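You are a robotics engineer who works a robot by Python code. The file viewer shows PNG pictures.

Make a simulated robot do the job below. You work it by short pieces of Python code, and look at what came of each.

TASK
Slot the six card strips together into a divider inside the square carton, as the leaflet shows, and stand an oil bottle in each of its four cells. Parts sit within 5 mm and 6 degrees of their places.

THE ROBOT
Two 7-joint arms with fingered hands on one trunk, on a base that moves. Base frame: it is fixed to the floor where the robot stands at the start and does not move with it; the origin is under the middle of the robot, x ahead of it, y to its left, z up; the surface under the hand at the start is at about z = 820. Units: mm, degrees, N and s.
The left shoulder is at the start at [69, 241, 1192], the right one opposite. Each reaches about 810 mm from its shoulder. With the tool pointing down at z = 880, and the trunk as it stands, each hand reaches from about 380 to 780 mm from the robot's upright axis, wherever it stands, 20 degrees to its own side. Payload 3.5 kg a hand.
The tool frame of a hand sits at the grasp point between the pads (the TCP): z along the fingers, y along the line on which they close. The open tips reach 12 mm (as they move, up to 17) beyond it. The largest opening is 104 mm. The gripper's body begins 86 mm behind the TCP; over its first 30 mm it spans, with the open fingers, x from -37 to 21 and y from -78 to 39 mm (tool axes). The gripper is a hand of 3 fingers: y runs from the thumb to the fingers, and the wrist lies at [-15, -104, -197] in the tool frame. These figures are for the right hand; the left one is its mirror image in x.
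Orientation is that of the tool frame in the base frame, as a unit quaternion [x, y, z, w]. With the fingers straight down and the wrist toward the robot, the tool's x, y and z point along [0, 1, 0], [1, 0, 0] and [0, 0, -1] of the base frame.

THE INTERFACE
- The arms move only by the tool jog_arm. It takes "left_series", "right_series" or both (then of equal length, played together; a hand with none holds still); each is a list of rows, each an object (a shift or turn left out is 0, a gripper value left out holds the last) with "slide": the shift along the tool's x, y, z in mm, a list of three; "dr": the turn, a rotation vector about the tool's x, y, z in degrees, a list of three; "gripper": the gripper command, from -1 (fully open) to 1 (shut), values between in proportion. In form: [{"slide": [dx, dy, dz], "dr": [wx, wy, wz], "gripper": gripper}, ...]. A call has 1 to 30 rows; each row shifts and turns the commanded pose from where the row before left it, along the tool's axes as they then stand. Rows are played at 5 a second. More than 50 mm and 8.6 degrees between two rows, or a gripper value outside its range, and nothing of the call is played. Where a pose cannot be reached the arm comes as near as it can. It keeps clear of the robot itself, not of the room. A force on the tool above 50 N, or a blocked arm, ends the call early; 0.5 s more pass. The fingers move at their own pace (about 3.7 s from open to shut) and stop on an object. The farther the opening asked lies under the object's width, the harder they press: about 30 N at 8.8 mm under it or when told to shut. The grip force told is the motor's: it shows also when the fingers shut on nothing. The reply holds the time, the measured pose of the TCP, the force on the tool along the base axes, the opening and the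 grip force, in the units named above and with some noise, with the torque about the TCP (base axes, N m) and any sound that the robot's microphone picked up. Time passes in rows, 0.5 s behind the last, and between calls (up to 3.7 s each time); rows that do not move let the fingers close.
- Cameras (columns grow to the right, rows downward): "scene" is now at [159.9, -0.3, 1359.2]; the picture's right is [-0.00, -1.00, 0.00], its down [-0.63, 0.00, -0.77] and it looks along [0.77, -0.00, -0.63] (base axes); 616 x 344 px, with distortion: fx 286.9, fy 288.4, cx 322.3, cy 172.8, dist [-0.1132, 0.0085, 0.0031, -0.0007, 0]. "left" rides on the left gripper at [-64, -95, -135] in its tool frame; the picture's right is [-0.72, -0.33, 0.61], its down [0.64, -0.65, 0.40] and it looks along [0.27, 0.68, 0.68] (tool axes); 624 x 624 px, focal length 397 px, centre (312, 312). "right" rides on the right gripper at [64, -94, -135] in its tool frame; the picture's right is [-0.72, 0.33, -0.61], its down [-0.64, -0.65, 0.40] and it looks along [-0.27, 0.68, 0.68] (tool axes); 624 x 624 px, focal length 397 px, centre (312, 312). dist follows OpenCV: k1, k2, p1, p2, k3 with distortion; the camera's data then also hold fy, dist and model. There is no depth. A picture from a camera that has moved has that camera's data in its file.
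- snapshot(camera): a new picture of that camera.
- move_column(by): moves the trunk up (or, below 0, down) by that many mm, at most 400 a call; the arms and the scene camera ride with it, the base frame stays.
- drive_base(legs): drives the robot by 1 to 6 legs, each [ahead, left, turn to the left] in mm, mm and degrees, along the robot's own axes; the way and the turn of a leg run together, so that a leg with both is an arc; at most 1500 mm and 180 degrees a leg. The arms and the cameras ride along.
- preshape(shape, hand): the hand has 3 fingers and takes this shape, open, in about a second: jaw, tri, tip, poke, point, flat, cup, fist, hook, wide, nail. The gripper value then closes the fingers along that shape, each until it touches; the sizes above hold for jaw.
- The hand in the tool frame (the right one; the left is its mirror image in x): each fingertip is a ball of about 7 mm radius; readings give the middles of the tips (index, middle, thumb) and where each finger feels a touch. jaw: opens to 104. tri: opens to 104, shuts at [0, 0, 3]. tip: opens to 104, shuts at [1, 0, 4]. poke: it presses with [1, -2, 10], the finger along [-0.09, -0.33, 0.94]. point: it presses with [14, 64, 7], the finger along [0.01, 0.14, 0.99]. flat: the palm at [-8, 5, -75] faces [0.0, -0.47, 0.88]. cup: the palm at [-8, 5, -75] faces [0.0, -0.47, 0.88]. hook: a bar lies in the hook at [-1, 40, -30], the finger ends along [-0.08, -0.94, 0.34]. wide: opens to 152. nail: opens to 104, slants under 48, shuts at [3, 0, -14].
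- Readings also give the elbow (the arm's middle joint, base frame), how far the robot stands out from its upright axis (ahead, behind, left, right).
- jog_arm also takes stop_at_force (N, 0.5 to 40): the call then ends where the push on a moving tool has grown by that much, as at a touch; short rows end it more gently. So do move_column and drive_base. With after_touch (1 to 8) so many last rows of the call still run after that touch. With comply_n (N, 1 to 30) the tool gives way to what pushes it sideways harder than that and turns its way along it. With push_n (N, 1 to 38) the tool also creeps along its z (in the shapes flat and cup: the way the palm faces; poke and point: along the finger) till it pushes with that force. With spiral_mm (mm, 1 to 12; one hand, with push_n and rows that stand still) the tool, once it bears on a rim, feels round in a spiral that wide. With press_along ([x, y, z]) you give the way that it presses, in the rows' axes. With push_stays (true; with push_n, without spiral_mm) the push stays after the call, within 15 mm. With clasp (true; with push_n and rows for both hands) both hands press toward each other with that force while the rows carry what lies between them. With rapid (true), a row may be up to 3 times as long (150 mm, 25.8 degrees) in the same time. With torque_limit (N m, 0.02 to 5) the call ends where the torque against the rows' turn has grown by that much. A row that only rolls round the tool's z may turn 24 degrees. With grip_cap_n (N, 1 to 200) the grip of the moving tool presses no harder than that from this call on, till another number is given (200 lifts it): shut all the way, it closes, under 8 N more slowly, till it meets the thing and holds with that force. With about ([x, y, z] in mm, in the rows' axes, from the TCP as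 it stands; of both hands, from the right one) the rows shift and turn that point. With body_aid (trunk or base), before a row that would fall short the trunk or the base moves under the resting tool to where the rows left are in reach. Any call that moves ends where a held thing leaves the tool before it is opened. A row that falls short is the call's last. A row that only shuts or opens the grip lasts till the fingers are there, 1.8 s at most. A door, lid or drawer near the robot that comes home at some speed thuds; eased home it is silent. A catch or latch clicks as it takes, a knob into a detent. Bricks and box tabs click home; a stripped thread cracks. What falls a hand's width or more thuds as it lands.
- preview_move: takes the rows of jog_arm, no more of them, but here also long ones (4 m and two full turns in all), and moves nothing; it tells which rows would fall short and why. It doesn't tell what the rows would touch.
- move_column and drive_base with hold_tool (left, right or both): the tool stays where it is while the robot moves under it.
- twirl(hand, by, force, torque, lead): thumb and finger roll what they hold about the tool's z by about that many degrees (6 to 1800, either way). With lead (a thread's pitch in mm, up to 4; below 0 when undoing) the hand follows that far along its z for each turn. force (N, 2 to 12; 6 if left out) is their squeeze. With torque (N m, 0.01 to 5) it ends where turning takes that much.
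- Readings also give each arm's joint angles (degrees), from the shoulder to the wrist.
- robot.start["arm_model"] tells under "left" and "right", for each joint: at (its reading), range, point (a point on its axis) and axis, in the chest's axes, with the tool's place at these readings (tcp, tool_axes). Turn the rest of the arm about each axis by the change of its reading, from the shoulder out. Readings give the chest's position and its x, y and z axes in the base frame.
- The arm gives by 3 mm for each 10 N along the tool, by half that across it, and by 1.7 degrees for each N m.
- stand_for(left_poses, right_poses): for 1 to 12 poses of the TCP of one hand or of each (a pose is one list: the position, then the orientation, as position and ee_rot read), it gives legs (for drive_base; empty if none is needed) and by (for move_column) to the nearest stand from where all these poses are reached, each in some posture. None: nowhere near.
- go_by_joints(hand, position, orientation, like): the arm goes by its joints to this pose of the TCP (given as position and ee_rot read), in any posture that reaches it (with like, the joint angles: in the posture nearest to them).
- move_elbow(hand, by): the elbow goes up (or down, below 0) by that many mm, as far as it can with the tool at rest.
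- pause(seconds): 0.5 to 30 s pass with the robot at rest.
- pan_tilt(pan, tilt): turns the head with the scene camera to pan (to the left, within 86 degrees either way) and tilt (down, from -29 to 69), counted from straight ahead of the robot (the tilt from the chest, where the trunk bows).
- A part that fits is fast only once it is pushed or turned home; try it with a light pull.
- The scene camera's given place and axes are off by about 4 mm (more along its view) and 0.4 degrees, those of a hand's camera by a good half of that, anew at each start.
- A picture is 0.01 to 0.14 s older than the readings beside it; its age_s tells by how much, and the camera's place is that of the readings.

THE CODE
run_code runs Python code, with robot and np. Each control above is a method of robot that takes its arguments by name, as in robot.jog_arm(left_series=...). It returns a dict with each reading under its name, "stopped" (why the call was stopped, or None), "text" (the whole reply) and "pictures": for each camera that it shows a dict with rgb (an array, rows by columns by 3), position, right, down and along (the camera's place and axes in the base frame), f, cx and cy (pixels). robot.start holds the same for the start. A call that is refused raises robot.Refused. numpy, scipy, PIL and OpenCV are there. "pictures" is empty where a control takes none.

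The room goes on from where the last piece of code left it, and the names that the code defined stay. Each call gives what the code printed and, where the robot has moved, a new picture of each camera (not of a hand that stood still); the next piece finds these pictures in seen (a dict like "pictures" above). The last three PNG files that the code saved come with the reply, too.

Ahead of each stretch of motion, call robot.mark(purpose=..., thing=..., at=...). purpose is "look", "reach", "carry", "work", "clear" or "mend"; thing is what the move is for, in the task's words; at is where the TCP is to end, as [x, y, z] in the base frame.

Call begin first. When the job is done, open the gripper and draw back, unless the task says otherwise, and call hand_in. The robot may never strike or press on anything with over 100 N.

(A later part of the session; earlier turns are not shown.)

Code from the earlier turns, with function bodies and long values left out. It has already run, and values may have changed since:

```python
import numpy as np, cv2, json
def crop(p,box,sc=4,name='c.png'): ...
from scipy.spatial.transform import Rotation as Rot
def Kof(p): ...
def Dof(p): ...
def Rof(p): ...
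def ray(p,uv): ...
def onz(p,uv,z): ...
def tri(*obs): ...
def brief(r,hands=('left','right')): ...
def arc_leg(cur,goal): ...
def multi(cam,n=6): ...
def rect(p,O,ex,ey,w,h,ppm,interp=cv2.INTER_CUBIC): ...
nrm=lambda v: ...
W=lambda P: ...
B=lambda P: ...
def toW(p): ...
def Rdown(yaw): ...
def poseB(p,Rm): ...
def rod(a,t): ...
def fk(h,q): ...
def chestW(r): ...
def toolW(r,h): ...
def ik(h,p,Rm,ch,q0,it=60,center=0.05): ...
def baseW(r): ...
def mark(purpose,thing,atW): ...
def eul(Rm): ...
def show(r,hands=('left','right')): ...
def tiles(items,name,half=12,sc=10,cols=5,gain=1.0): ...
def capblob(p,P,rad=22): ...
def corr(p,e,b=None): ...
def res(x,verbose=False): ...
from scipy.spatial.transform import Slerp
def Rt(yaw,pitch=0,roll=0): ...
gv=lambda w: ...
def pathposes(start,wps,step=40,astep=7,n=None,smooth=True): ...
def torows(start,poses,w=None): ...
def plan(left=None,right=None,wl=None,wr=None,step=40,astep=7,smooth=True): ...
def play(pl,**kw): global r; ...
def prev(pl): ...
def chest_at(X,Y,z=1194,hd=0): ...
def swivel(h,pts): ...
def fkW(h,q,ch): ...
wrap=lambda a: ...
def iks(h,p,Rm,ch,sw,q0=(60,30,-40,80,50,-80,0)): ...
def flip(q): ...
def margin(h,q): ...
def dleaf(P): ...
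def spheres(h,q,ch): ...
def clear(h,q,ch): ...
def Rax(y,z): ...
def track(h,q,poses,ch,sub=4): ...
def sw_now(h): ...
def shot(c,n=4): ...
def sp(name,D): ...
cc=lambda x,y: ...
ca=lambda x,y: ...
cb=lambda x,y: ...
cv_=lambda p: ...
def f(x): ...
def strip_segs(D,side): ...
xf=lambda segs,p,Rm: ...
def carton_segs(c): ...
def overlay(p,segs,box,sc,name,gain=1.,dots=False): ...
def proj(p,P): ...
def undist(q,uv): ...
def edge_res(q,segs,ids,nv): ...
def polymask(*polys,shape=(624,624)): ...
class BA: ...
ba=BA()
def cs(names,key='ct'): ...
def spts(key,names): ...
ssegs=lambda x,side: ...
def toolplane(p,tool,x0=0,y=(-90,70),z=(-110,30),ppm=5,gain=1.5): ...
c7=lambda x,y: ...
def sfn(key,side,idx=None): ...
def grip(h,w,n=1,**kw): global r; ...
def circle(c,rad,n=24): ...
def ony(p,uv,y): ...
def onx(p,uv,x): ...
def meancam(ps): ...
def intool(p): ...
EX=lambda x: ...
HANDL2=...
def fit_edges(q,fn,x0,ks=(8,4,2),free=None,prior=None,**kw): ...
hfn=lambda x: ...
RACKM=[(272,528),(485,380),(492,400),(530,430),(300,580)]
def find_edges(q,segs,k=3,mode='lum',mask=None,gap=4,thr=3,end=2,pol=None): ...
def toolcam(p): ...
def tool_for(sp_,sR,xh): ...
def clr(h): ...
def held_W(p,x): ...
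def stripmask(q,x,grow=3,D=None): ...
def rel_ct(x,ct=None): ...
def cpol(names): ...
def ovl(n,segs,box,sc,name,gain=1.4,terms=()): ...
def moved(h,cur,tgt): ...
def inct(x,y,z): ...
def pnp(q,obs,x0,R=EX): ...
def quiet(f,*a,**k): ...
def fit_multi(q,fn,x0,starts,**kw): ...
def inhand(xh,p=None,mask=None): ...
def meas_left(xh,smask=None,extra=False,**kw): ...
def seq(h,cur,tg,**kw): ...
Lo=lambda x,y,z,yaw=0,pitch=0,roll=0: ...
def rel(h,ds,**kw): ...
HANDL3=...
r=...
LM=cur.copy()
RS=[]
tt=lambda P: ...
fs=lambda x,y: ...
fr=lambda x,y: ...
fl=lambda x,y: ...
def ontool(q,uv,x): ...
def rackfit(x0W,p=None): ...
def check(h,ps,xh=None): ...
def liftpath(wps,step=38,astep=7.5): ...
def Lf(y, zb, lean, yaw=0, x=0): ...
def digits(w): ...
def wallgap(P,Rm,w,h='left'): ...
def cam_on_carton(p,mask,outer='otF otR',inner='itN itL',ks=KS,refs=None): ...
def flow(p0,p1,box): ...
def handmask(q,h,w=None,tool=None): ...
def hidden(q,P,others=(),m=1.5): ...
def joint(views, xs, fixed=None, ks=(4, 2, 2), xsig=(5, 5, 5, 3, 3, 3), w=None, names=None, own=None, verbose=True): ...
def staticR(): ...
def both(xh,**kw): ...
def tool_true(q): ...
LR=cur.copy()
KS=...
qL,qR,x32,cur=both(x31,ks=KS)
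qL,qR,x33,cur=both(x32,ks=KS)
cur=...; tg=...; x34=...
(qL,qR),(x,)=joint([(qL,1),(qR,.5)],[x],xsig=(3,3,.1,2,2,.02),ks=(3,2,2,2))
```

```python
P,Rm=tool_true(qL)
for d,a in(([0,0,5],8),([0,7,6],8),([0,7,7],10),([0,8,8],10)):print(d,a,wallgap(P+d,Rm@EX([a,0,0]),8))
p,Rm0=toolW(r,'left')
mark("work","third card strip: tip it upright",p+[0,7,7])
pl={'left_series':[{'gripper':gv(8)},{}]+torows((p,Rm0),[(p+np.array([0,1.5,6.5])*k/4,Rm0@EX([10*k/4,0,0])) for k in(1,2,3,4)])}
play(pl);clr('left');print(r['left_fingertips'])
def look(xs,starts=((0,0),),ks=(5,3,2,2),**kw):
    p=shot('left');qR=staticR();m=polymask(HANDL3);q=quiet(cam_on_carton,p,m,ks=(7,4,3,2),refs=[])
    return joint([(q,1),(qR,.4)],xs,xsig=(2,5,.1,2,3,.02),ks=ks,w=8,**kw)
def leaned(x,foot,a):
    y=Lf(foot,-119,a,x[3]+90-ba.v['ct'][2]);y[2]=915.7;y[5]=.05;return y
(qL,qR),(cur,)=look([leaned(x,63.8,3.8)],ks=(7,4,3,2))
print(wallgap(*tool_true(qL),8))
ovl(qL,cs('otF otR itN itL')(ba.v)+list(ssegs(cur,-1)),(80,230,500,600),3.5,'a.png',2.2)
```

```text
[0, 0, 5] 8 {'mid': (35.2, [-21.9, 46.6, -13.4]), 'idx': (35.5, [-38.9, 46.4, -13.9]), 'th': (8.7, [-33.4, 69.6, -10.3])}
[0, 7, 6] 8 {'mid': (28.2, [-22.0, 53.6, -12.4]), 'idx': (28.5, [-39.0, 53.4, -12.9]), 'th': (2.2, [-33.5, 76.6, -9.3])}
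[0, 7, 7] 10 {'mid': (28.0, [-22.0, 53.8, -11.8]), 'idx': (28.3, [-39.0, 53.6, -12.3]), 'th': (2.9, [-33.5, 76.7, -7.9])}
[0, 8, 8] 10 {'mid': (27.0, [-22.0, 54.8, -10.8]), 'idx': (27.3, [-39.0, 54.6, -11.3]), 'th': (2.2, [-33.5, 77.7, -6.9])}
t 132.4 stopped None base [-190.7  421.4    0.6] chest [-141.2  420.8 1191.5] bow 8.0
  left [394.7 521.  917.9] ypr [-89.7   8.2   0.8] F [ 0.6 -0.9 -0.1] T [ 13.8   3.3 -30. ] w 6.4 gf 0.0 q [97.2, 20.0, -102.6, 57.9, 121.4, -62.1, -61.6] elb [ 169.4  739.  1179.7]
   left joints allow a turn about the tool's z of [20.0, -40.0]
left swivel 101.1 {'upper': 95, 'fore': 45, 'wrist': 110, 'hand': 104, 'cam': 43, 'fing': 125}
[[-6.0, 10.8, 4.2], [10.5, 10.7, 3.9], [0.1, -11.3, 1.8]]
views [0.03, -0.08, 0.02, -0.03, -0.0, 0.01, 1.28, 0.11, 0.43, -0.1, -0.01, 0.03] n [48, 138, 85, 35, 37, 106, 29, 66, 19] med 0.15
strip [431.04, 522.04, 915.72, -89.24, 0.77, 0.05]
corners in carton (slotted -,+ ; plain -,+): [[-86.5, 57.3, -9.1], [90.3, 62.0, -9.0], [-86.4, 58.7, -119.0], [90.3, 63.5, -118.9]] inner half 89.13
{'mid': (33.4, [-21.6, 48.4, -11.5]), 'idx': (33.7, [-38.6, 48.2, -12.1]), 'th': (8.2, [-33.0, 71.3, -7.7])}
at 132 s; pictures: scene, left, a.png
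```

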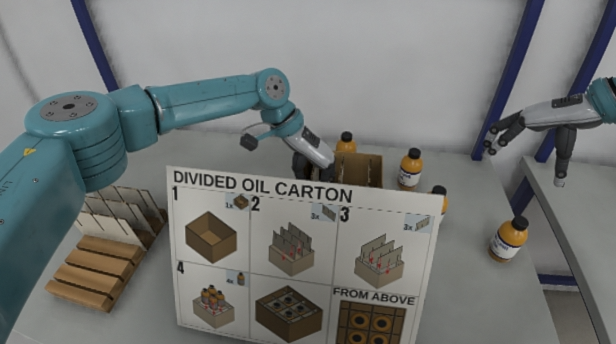

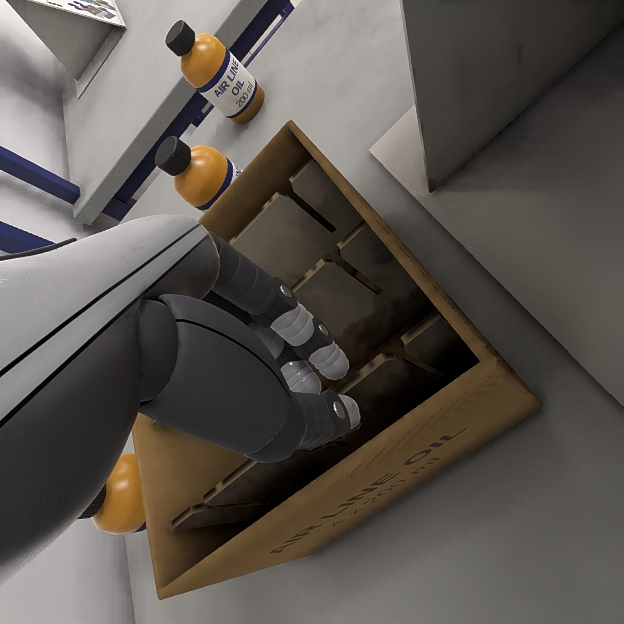

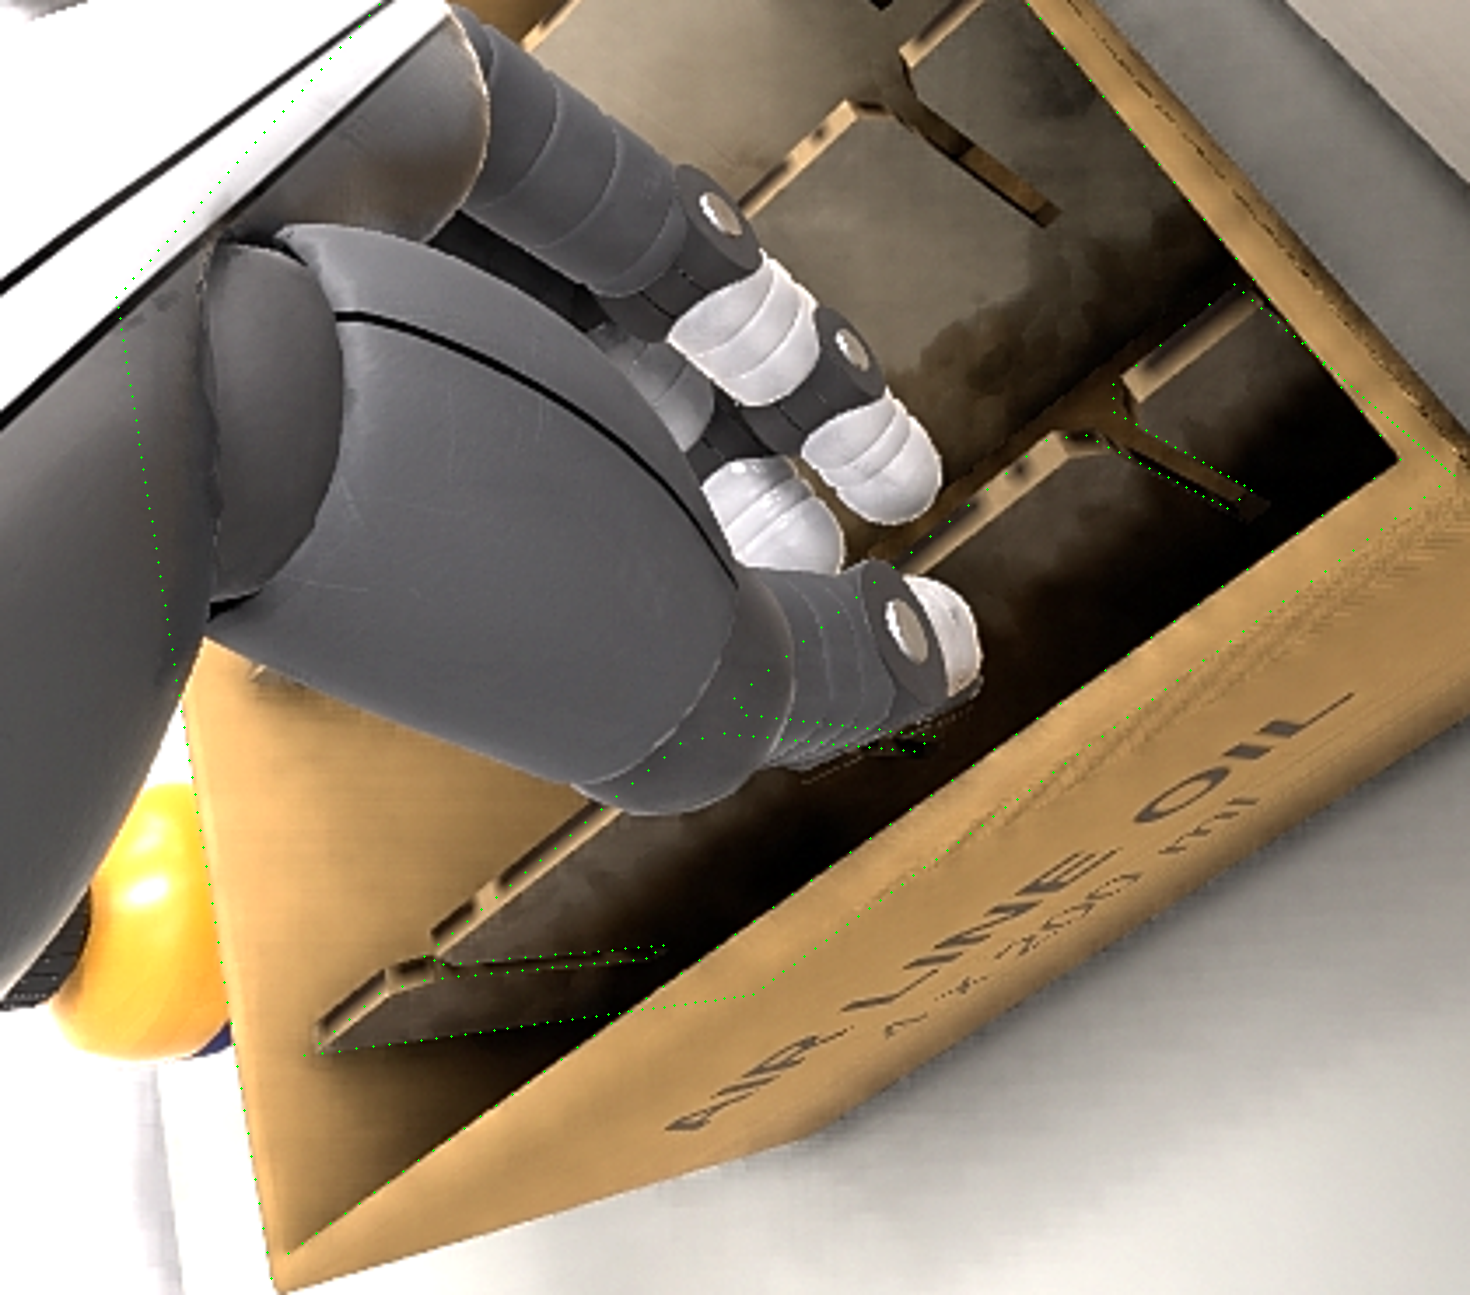

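```python
def ctc(P):
    c=ba.v['ct'];return (np.array(P)-[c[0],c[1],c[4]])@Rot.from_euler('z',c[2],degrees=True).as_matrix()
print([ctc(onz(qL,(80+a/3.5,230+b/3.5),915.7))-[0,2,0] for a,b in[(1135,403),(1075,453),(440,955),(325,1048)]])
play(rel('left',[[0,.6,0]]*5+[[0,0,0]]*5))
(qL,qR),(cur,)=look([leaned(x,64,.2)],ks=(4,3,2,2))
print(wallgap(*tool_true(qL),7))
ovl(qL,cs('otF otR itN itL')(ba.v)+list(ssegs(cur,-1)),(80,230,500,600),3.5,'a.png',2.2)
```

```text
[array([-69.3,  61.3,  -9. ]), array([-60. ,  61.6,  -9. ]), array([58.7, 62.5, -9. ]), array([85.8, 62.9, -9. ])]
t 134.4 stopped None base [-190.7  421.4    0.6] chest [-141.2  421.  1191.5] bow 8.0
  left [393.6 524.9 918.6] ypr [-89.7   8.2   0.8] F [-0.6 -0.7  0.2] T [13.8  3.3 20. ] w 6.4 gf 0.0 q [97.2, 20.5, -102.5, 58.3, 121.4, -62.2, -61.8] elb [ 168.3  742.4 1181.2]
   left_mean force [-0.27, 0.13, 0.12]
   right_mean force [0.11, -0.11, 0.02]
   left joints allow a turn about the tool's z of [20.0, -40.0]
views [0.21, -0.02, 0.14, -0.01, -0.05, 0.02, 1.3, 0.07, 1.1, -0.06, -0.02, 0.03] n [45, 130, 79, 34, 37, 107, 40, 67, 20] med 0.12
strip [429.53, 525.07, 915.83, -90.42, 1.0, 0.05]
corners in carton (slotted -,+ ; plain -,+): [[-88.0, 62.1, -9.0], [88.8, 63.2, -8.8], [-88.0, 64.0, -118.9], [88.8, 65.1, -118.7]] inner half 89.13
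{'mid': (29.7, [-22.0, 52.2, -11.6]), 'idx': (29.9, [-39.0, 51.9, -12.3]), 'th': (5.3, [-33.5, 74.1, -8.0])}
at 134 s; pictures: scene, a.png
```

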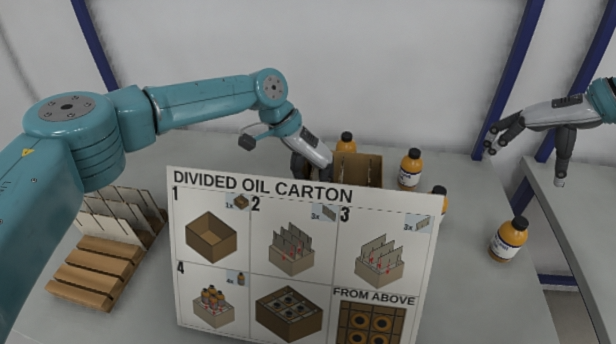

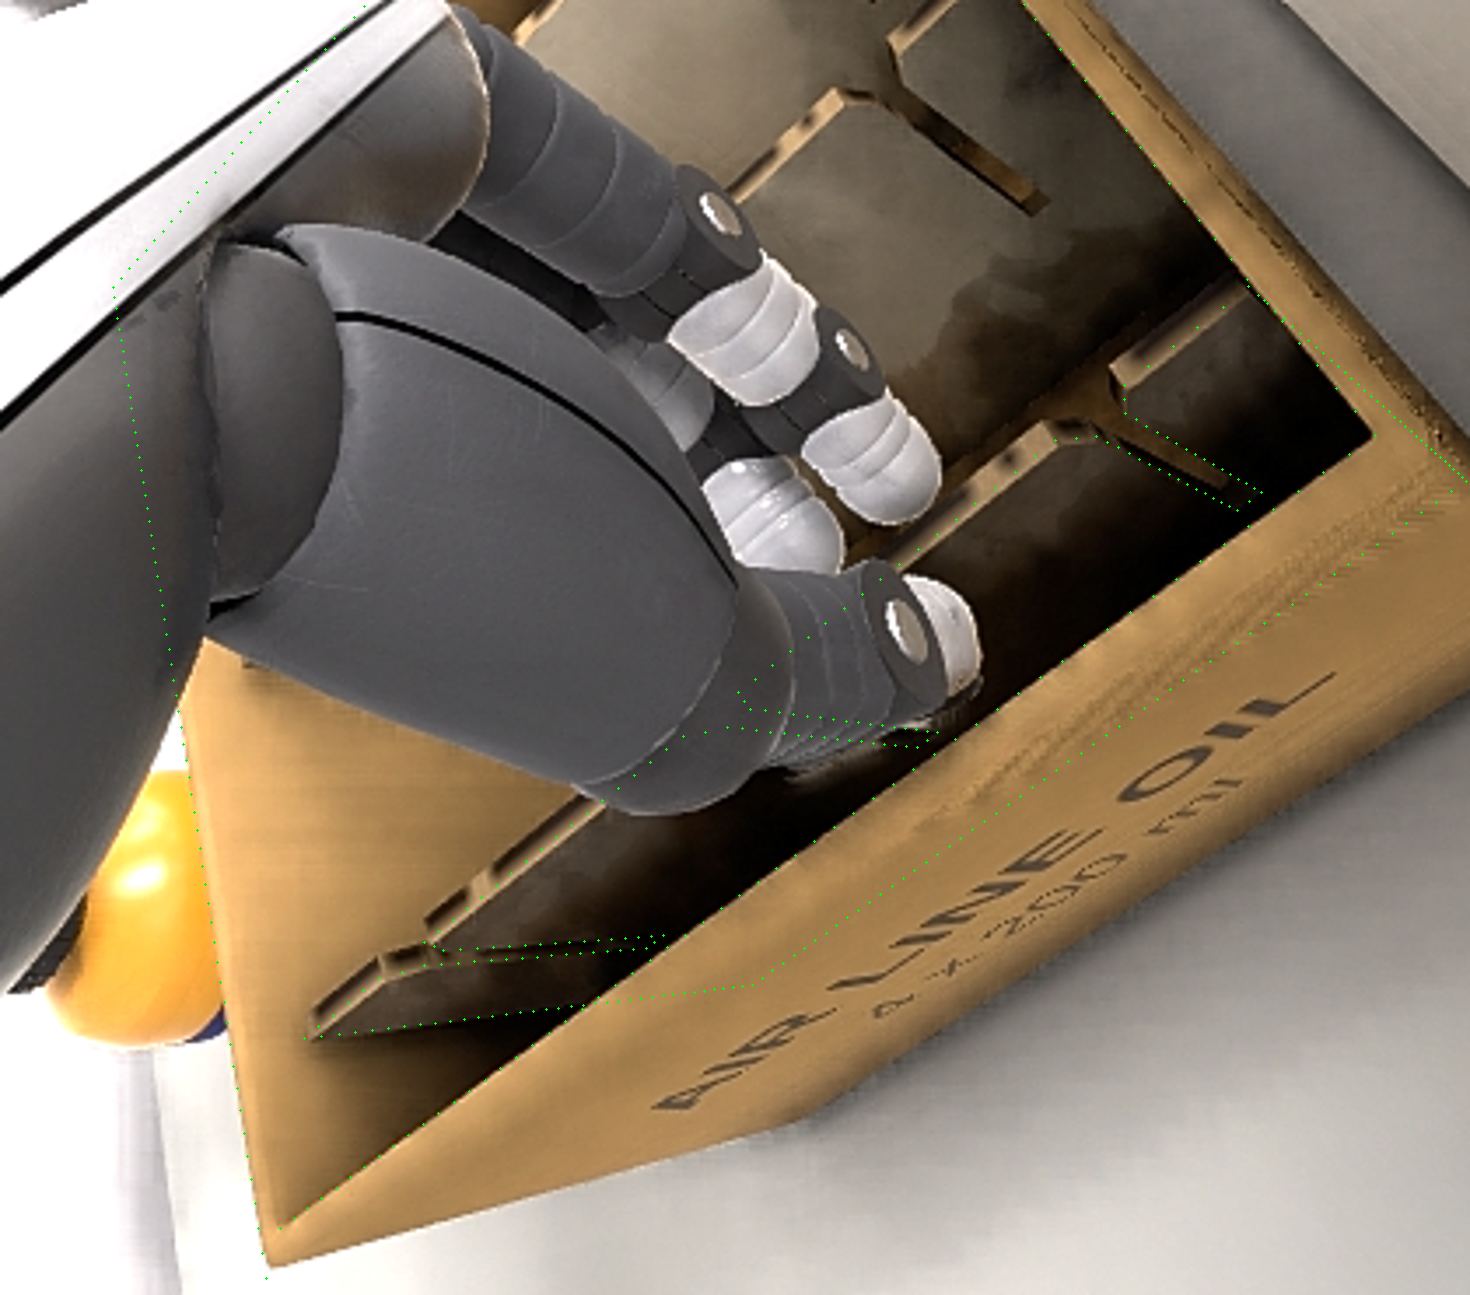

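```python
LL=cur.copy();LL[4]=.2;REFS=[LM,LR,LL]
p,Rm=toolW(r,'left')
mark("clear","third card strip",p+[0,0,90])
play(rel('left',[[0,-.3,2],[0,-.3,5],[0,0,12],[0,0,20],[0,5,25],[0,10,25]]))
(qL,qR),X=joint([(quiet(cam_on_carton,shot('left'),polymask(HANDL3),ks=(7,4,3,2),refs=[]),1),(staticR(),.4)],REFS,fixed=[],xsig=(2,3,.1,1,.05,.02),ks=(3,2,2),w=8)
ch=chestW(r);qLr=[113.3,108.2,-112.4,115.6,75.1,-44.5,11.1]
stL=(np.array([270,917,1060.]),Rt(0,-4));qL0=track('left',qLr,pathposes((np.array([209,926,945.]),Rt(0,-4)),[stL]),ch)[-1]
stR=(np.array([428,430,1045.]),Rt(-.8,-5));qR0,_=iks('right',*stR,ch,108);print(qL0,qR0)
def hand_poses(C,Rs):  # strip centre and axes -> left and right tool poses
    o=np.array(C)-Rs@[0,0,55];Lp=tool_for(o,Rs,np.array([34,.5,-4,5,0,0]));Rr=Rs@np.diag([-1,1,-1.])
    return Lp,tool_for(np.array(C)+Rs@[0,0,55],Rr,np.array([32,.5,-6,4,0,0]))
def evalH(C,ypr):
    Rs=Rot.from_euler('ZY',[ypr[0],-ypr[1]],degrees=True).as_matrix()@Rt(0,0,ypr[2]);out=[]
    for h,st,q0,g in zip(('left','right'),(stL,stR),(qL0,qR0),hand_poses(C,Rs)):
        qs=np.array([q0]+track(h,q0,pathposes(st,[g],n=6,smooth=False),ch,sub=2));out.append((np.abs(np.diff(qs,axis=0)).sum(0).max(),np.abs(qs[:,5]).min(),min(margin(h,q) for q in qs),min(clear(h,qs[-1],ch).values()),qs[-1]))
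    return out
res_=[]
for C in([380,480,1190],[430,500,1150],[430,450,1200],[400,560,1170]):
  for yw in(-20,0,20):
    for up in(-40,-20,0,30,60):
      for rl in(-75,-90,-105):
        o=evalH(C,(yw,up,rl));res_.append((max(o[0][0],o[1][0])+4*max(0,28-min(o[0][1],o[1][1]))+4*max(0,22-min(o[0][2],o[1][2]))+3*max(0,40-min(o[0][3],o[1][3])),C,(yw,up,rl),o))
res_.sort(key=lambda a:a[0])
for c,C,y,o in res_[:10]:print(int(c),C,y,[np.r_[a[:4]].astype(int) for a in o],o[0][4].astype(int),o[1][4].astype(int))
```

```text
t 136.1 stopped None base [-190.7  421.4    0.6] chest [-140.7  419.5 1192.6] bow 8.0
  left [ 393.7  539.  1006.7] ypr [-89.7   8.1   0.9] F [ 0.5 -0.9  0.1] T [ 30.8  -7.2 -10. ] w 6.4 gf 0.0 q [106.0, 23.4, -100.4, 60.6, 123.8, -70.4, -58.7] elb [ 160.4  755.4 1226.3]
   left joints allow a turn about the tool's z of [20.0, -190.0]
views [-0.01, 0.12, 0.04, 0.03, 0.02, -0.01, 1.28, 0.38, 1.11, -0.03, -0.02, 0.04] n [35, 101, 29, 27, 65, 120, 66, 19, 55] med 0.13
strip [428.06, 461.37, 915.91, -90.62, 0.19, 0.07]
corners in carton (slotted -,+ ; plain -,+): [[-88.6, -1.3, -8.9], [88.2, -0.8, -8.7], [-88.5, -0.9, -118.8], [88.3, -0.5, -118.6]] inner half 89.13
strip [428.2, 395.84, 915.7, -91.61, 0.24, 0.03]
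corners in carton (slotted -,+ ; plain -,+): [[-87.6, -65.3, -9.1], [89.2, -67.9, -9.0], [-87.5, -64.9, -119.0], [89.2, -67.4, -118.9]] inner half 89.13
strip [429.53, 525.06, 916.37, -90.26, 0.21, 0.05]
corners in carton (slotted -,+ ; plain -,+): [[-88.0, 61.8, -8.4], [88.8, 63.4, -8.3], [-87.9, 62.2, -118.4], [88.8, 63.8, -118.2]] inner half 89.13
[120.7  94.7 -99.8 107.2  82.9 -62.8  13.8] [ 112.8    7.1 -103.4   77.1   65.6  -69.9   78.7]
67 [430, 500, 1150] (0, -40, -90) [array([ 67,  36,  31, 133]), array([50, 32, 30, 89])] [107  47 -94  80 132 -36  80] [ 89  33 -77  94  77 -32 128]
67 [400, 560, 1170] (0, -40, -90) [array([ 63,  42,  27, 153]), array([67, 38, 26, 88])] [110  57 -95  84 136 -42  77] [ 90  26 -77  98  63 -38 145]
79 [430, 450, 1200] (0, -40, -90) [array([ 79,  37,  36, 165]), array([ 41,  37,  30, 132])] [112  40 -93  79 125 -37  93] [ 94  40 -75  95  90 -37 119]
81 [400, 560, 1170] (0, -20, -90) [array([ 60,  24,  20, 131]), array([64, 31, 28, 47])] [106  62 -94  93 143 -24  54] [ 80  25 -71  99  38 -31 143]
84 [380, 480, 1190] (0, -40, -90) [array([ 84,  34,  36, 158]), array([60, 37, 30, 94])] [114  52 -96  94 122 -34  97] [ 93  41 -76 108  74 -37 139]
90 [430, 500, 1150] (0, -20, -90) [array([ 53,  18,  28, 103]), array([49, 22, 30, 45])] [103  52 -93  89 135 -18  60] [ 80  33 -73  95  53 -22 128]
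92 [400, 560, 1170] (0, -40, -105) [array([ 70,  22,  25, 108]), array([ 36,  47,  30, 130])] [108  64 -99  98 138 -22  83] [ 98  22 -77  85  89 -47 115]
96 [400, 560, 1170] (20, -40, -75) [array([ 95,  45,  36, 163]), array([42, 27, 30, 60])] [119  57 -96  95 107 -45 109] [ 82  24 -72  86  97 -27 107]
97 [430, 450, 1200] (0, -20, -75) [array([ 63,  36,  36, 181]), array([65, 20, 27, 49])] [114  39 -91  79 118 -36  76] [ 68  36 -60 102  38 -20 144]
102 [430, 500, 1150] (20, -40, -75) [array([102,  40,  36, 165]), array([46, 33, 30, 87])] [116  47 -97  90 100 -40 116] [ 78  28 -67  80 112 -33  86]
at 136 s; pictures: scene, left
```

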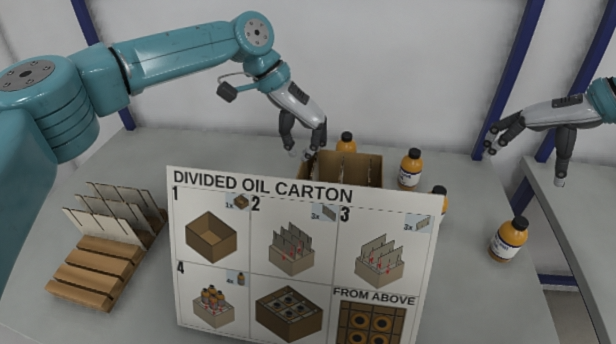

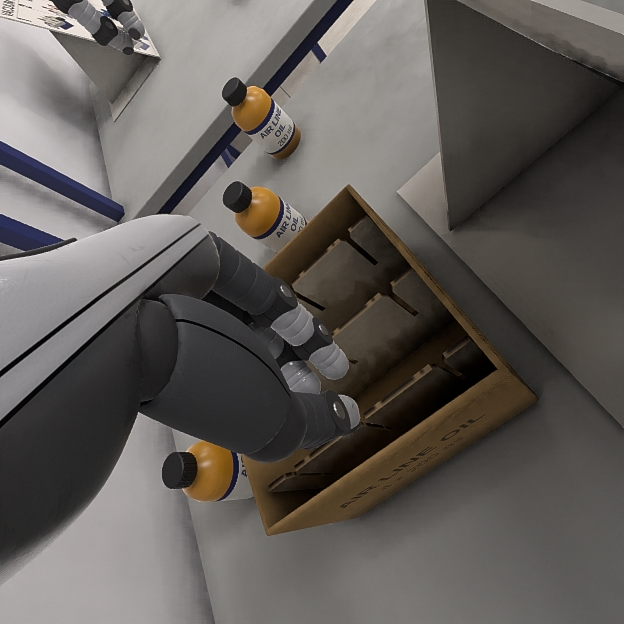

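```python
res_=[]
for C in([400,650,1160],[430,650,1130],[430,660,1180]):
  for yw in(0,15,30):
    for up in(-50,-40,-30):
      for rl in(-90,-100,-110):
        o=evalH(C,(yw,up,rl));res_.append((max(o[0][0],o[1][0])+4*max(0,30-min(o[0][1],o[1][1]))+4*max(0,28-min(o[0][2],o[1][2]))+3*max(0,60-min(o[0][3],o[1][3])),C,(yw,up,rl),o))
res_.sort(key=lambda a:a[0])
for c,C,y,o in res_[:8]:print(int(c),C,y,[np.r_[a[:4]].astype(int) for a in o],o[0][4].astype(int),o[1][4].astype(int))
mark("reach","fourth card strip",[249,926,920])
g2=np.array([248.5,926.2,945]);Rg=Rt(-.5,-4.5)
play(plan(left=[([392,600,1065],Rt(-86,3)),([385,760,1080],Rt(-70,-2)),([320,880,1050],Rt(-32,-4)),(g2+[0,0,45],Rg),(g2,Rg)],step=45,astep=8,wl=14));clr('left')
sw_=rackfit(RS[2]+[-2,-.8,0,0,0,0]);print(sw_)
```

```text
76 [430, 660, 1180] (15, -30, -90) [array([ 64,  30,  35, 163]), array([35, 34, 25, 60])] [114  69 -99  89 128 -30  78] [ 88   2 -69  57  97 -34  85]
76 [400, 650, 1160] (15, -40, -90) [array([ 76,  35,  36, 135]), array([31, 37, 30, 66])] [ 115   71 -100   94  124  -35   90] [ 89   7 -73  69  94 -37 102]
81 [400, 650, 1160] (15, -50, -90) [array([ 81,  45,  36, 138]), array([34, 46, 29, 81])] [115  68 -98  88 126 -45  95] [ 91   6 -72  65  99 -46 106]
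88 [430, 660, 1180] (15, -40, -90) [array([ 71,  40,  35, 170]), array([35, 42, 23, 77])] [115  66 -98  83 128 -40  85] [ 91   0 -69  54 100 -42  92]
92 [430, 660, 1180] (0, -50, -90) [array([ 60,  62,  20, 202]), array([ 61,  41,  28, 100])] [109  48 -92  48 143 -70  66] [ 96   5 -77  72  77 -41 140]
92 [430, 650, 1130] (15, -50, -90) [array([ 74,  42,  32, 138]), array([38, 47, 24, 59])] [110  63 -99  81 131 -42  88] [ 89   1 -70  52 103 -47  94]
99 [400, 650, 1160] (0, -50, -100) [array([ 62,  49,  18, 142]), array([ 49,  47,  29, 107])] [109  64 -96  78 145 -49  76] [ 97   7 -77  73  86 -47 127]
100 [400, 650, 1160] (0, -50, -90) [array([ 60,  62,  20, 165]), array([72, 41, 21, 87])] [110  57 -94  65 143 -62  70] [ 93   9 -78  83  68 -41 150]
t 140.0 stopped None base [-190.7  421.4    0.6] chest [-140.9  419.5 1192.8] bow 8.0
  left [248.  926.9 946.8] ypr [-0.8 -4.4  0.1] F [ 0.3  0.3 -1.3] T [10.5 17.  10. ] w 11.9 gf 0.1 q [111.4, 100.0, -111.8, 109.5, 75.8, -42.1, 13.7] elb [-147.2  962.5 1173.3]
   left joints allow a turn about the tool's z of [170.0, -160.0]
left swivel 93.5 {'upper': 343, 'fore': 217, 'wrist': 209, 'hand': 164, 'cam': 153, 'fing': 179}
fit [33.87, -2.24, 23.54, 4.31, -0.18, -0.21] n 169 med 0.06
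[248.1 960.8 923.2  -0.6  -0.1  -0.1]
at 140 s; pictures: scene, left
```

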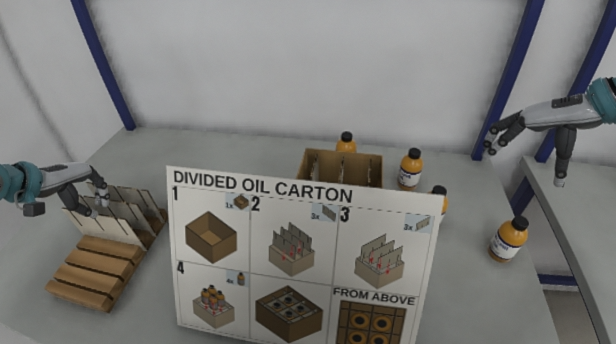

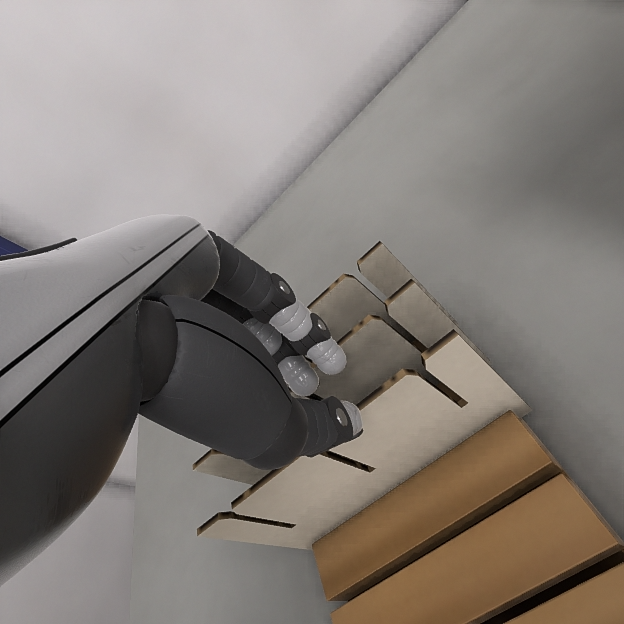

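```python
def pick_left(sw_):
    tp,tR=tool_for(sw_[:3],Rt(sw_[3]),np.array([34,.6,-4.5,4.5,0,0]))
    play(plan(left=[(tp+[0,0,16],tR),(tp,tR)],step=8));grip('left',0,n=2)
    return inhand([34,.6,-4.5,4.5,0,0],None,polymask(HANDL2,RACKM))
x40=pick_left(sw_)
HC_=np.array([400,650,1175.]);HR_=Rot.from_euler('ZY',[15,42],degrees=True).as_matrix()@Rt(0,0,-90)
(Lp,LRm),(Rp,RRm)=hand_poses(HC_,HR_);Rpre=Rp-RRm[:,2]*35
q,e=iks('right',*toolW(r,'right'),chestW(r),102,r['right_joint angles']);dz=fkW('right',q,chestW(r))[2][3,2]-r['right_elbow'][2];print(q,dz)
mark("reach","fourth card strip: take it over by its plain edge",Rp)
r=robot.move_elbow(hand='right',by=float(dz));show(r,['right']);clr('right')
def handover_plan(rwps):
    psL=liftpath([(np.array([360,850,1130.]),Slerp([0,1],Rot.from_matrix([Rt(0,-4),LRm]))(.4).as_matrix()),(Lp,LRm)],step=36,astep=7)
    psR=pathposes(toolW(r,'right'),rwps+[(Rpre,RRm)],n=len(psL))
    c=min(check('left',psL,np.array([34,.6,-4.5,4.5,0,0])),check('right',psR))
    return c,{'left_series':torows(toolW(r,'left'),psL),'right_series':torows(toolW(r,'right'),psR,22)}
c,pl=handover_plan([(np.array([420,330,1110.]),Slerp([0,1],Rot.from_matrix([toolW(r,'right')[1],RRm]))(.5).as_matrix())]);prev(pl)
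```

```text
t 141.2 stopped None base [-190.7  421.4    0.6] chest [-140.7  419.5 1192.8] bow 8.0
  left [246.9 926.7 919.1] ypr [-0.3 -4.5  0.2] F [-0.7 -0.5 -0.2] T [-20.3  24.2   0. ] w 11.9 gf 0.0 q [108.5, 99.0, -114.8, 108.6, 72.3, -36.5, 16.8] elb [-143.1  961.8 1174.1]
   left joints allow a turn about the tool's z of [170.0, -160.0]
t 142.4 stopped None base [-190.7  421.4    0.6] chest [-140.7  419.5 1192.8] bow 8.0
  left [246.8 926.6 919.1] ypr [-0.4 -4.4  0.1] F [-0.3  0.8 -0.1] T [ 5.2  8.5 20. ] w 0.0 gf 29.9 q [108.5, 99.0, -114.8, 108.6, 72.3, -36.5, 16.8] elb [-143.1  961.8 1174.1]
   left_mean force [0.15, -0.06, 0.35]
   left_touch [[-5.2, 2.5, 4.0], [11.5, 2.6, 3.4], [0.1, -1.4, 2.8]]
   right_mean force [-0.34, 0.14, -0.05]
   left joints allow a turn about the tool's z of [170.0, -160.0]
  tips [[-5.7, 5.5, 4.1], [10.0, 7.3, 4.0], [-0.4, -6.7, 2.8]]
fit [34.05, 1.93, -4.34, 4.59, -0.44, 0.95] inliers 195
[ 125.    56.6 -115.9   90.3  125.5  -56.1  -36.9] 157.2562831344003
t 144.6 stopped None base [-190.7  421.4    0.6] chest [-141.2  420.8 1193.2] bow 7.9
  right [ 347.4  156.  1059.7] ypr [60.2  0.2 -0.1] F [ 0.4  0.6 -0.4] T [-10.5 -17.    0. ] w 103.7 gf 0.0 q [125.1, 56.3, -116.4, 89.8, 126.1, -56.0, -37.5] elb [  57.5  -60.  1265.6]
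   left_touch [[-5.9, 2.8, 3.9], [12.0, 1.8, 2.7], [0.7, -1.4, 2.9]]
right swivel 102.4 {'upper': 351, 'fore': 268, 'wrist': 264, 'hand': 150, 'cam': 215, 'fing': 146}
leaflet clearance [147, 149, 150, 148, 145, 144, 139, 128, 115, 102, 93, 90, 99, 104, 100, 91, 81, 69, 63, 63, 66, 73, 78] joint margin [31, 32, 34, 33, 33, 32, 32, 34, 39, 44, 49, 49, 48, 49, 50, 48, 46, 44, 42, 41, 40, 40, 40] end swivel 88
leaflet clearance [144, 138, 134, 131, 126, 123, 122, 124, 127, 133, 139, 142, 143, 142, 142, 141, 141, 141, 141, 142, 136, 131, 130] joint margin [30, 31, 30, 28, 25, 22, 20, 17, 15, 13, 11, 9, 7, 6, 4, 3, 1, 0, -2, -3, -6, -8, -9] end swivel 121
every row is in reach
left fingertips at the last pose, as now bent (base frame): [[1703.0, 133.0, 1200.0], [1695.0, 141.0, 1186.0], [1693.0, 142.0, 1203.0]]
right fingertips at the last pose, as now bent (base frame): [[1606.0, 43.0, 1120.0], [1599.0, 51.0, 1106.0], [1545.0, 111.0, 1193.0]]
at 145 s; pictures: scene, left
```

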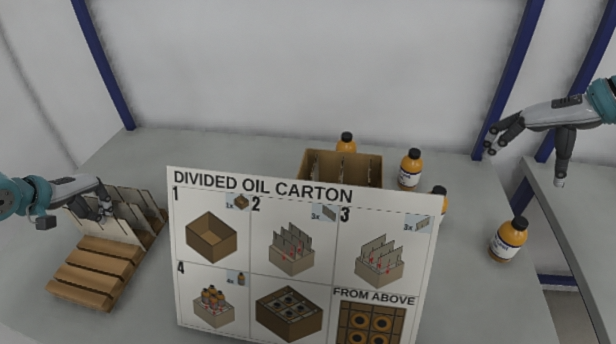

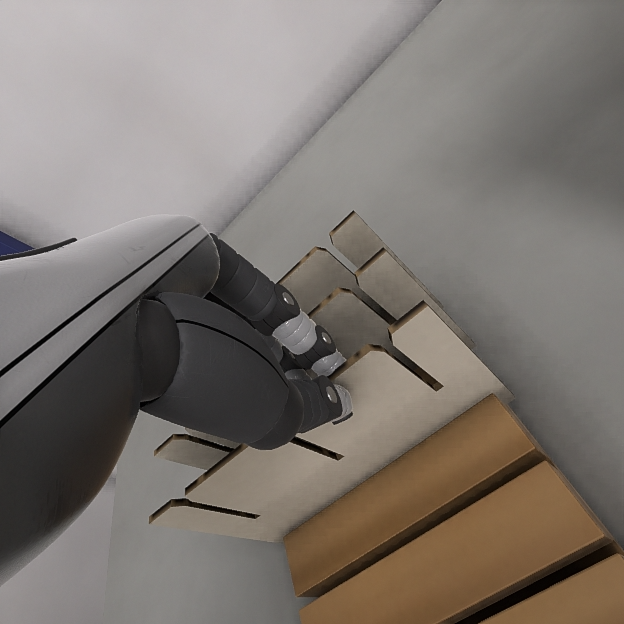

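```python
mark("carry","fourth card strip: turn it over from hand to hand",Lp)
play(pl);clr('left');clr('right')
L41,R41,sc41=shot('left'),shot('right'),shot('scene')
x41=inhand(x40,L41);h41=held_W(L41,x41)
def poseS(p,xh):
    P,Rm=p['tool'];return P+Rm@xh[:3],Rm@EX(xh[3:])
So,SR=poseS(L41,x41)
ovl(cv_(R41),xf(strip_segs(ba.v['sd'],-1),So,SR),(0,100,500,624),2.5,'a.png',1.2)
```

```text
t 149.7 stopped None base [-190.7  421.4    0.6] chest [-140.7  419.4 1190.8] bow 8.0
  left [ 409.8  705.5 1200.6] ypr [ 21.9  42.1 -85.6] F [-0.2 -0.3 -0.4] T [ -8.5   5.2 -30. ] w 0.0 gf 29.7 q [115.4, 70.4, -97.3, 92.3, 123.6, -40.3, 93.3] elb [   1.2  936.5 1225.2]
  right [ 399.7  563.2 1153.9] ypr [ 9.7 42.  86.5] F [-0.1 -0.6  0.5] T [ -5.2  -8.5 -20. ] w 23.8 gf 0.1 q [109.1, 13.1, -102.4, 70.8, 138.8, -25.5, 84.5] elb [ 176.5  140.7 1240.7]
   left_touch [[-5.5, 2.5, 4.0], [11.2, 3.2, 3.8], [0.8, -1.8, 2.5]]
   left joints allow a turn about the tool's z of [40.0, -80.0]
   right joints allow a turn about the tool's z of [40.0, -110.0]
left swivel 87.4 {'upper': 303, 'fore': 197, 'wrist': 200, 'hand': 148, 'cam': 260, 'fing': 174}
right swivel 104.2 {'upper': 199, 'fore': 119, 'wrist': 136, 'hand': 130, 'cam': 226, 'fing': 143}
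fit [34.06, 2.97, -4.69, 5.12, 0.49, 2.87] inliers 260
at 150 s; pictures: scene, right, left, a.png
```

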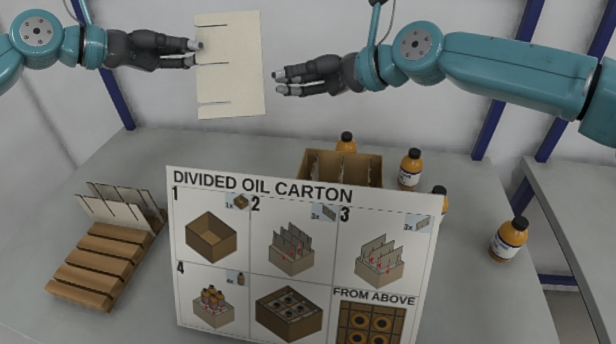

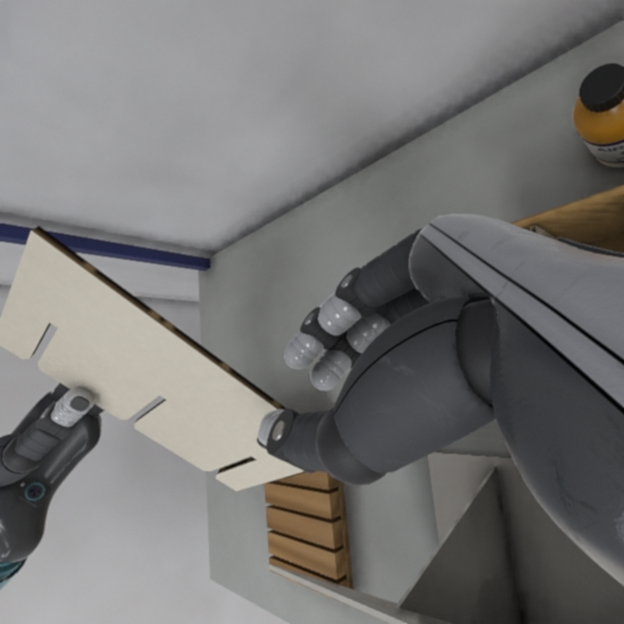

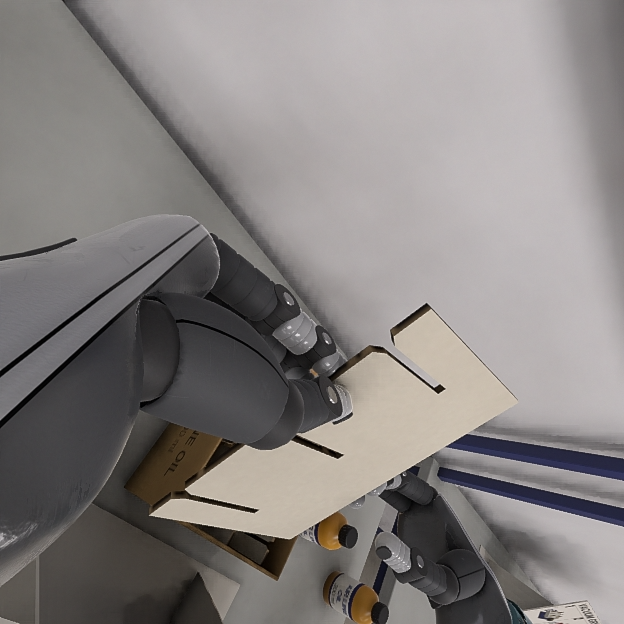

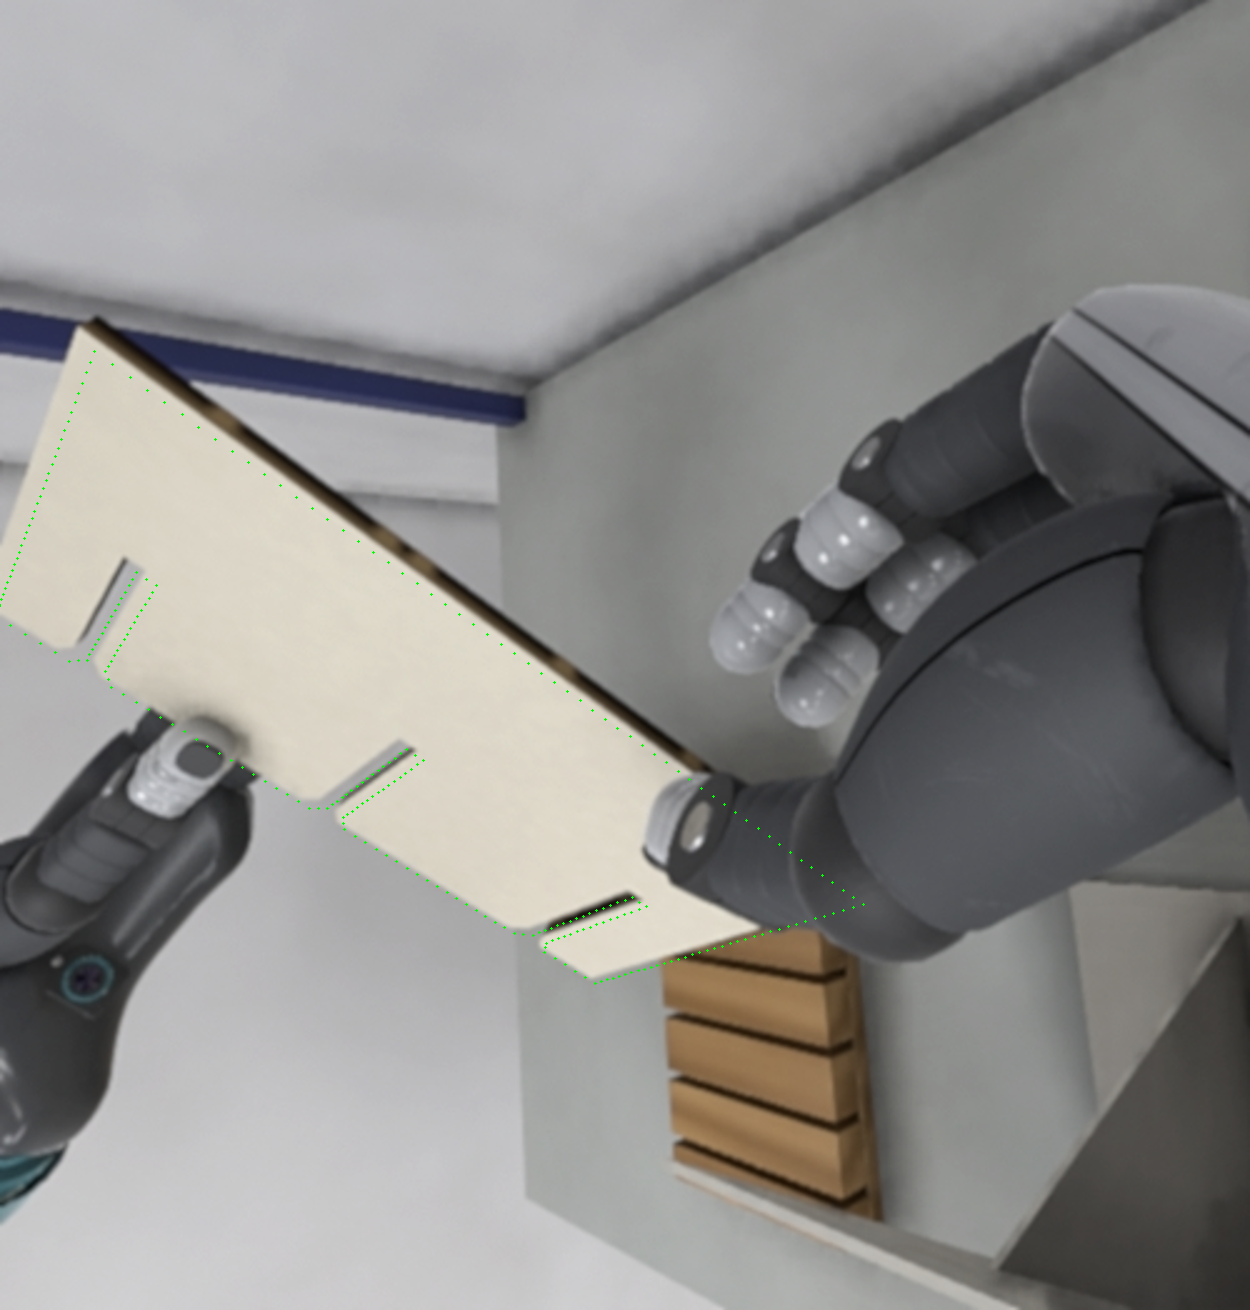

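```python
FL=np.diag([-1,1,-1.]);HH=ba.v['sd'][1]
usegs=lambda side:strip_segs(ba.v['sd'],side)@FL+[0,0,HH]
hfnU=lambda x:xf(usegs(-1),x[:3],EX(x[3:]))
mir=lambda P:[(624-a,b) for a,b in P]
HANDR2=mir([(0,250),(150,205),(215,215),(305,280),(352,345),(350,380),(376,402),(372,450),(280,492),(245,490),(135,425),(100,490),(0,600)])
def U_in_right(So,SR,tool):
    P,Rm=tool;return np.r_[(So+SR@[0,0,HH]-P)@Rm,Rot.from_matrix(Rm.T@SR@FL).as_euler('xyz',degrees=True)]
STU=[np.array(d,float) for d in([0,0,0,0,0,0],[3,1,0,0,0,0],[3,0,-2,0,0,0],[0,2,0,0,0,3],[0,-2,0,0,0,-3],[0,0,0,3,0,0])]
def inhandR(x0,p=None,mask=None):
    p=p or shot('right');m=polymask(HANDR2) if mask is None else mask
    return fit_multi(cv_(intool(p)),hfnU,x0,STU,mode='blue',mask=m,thr=2,pol='face')
u0=U_in_right(So,SR,R41['tool']);print(u0)
u41=inhandR(u0+[3,1,0,0,0,0],R41,polymask(HANDR2)|handmask(cv_(R41),'left'));DU=u41-u0
ovl(cv_(intool(R41)),hfnU(u41),(0,200,400,520),3.5,'a.png',1.1)
UG=np.array([32.5,.8,-5.5,4,0,0])
P,Rm=R41['tool'];tp,tR=tool_for(P+Rm@u41[:3],Rm@EX(u41[3:]),UG);print((tp-P)@Rm,np.degrees(Rot.from_matrix(Rm.T@tR).as_rotvec()))
```

```text
[30.8  3.7 30.1  3.9  0.6 -2.6]
fit [32.39, 2.57, 25.05, 3.88, 0.68, -2.49] inliers 188
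[-0.   3.2 30.9] [-0.1  0.7 -2.5]
at 150 s; pictures: a.png
```

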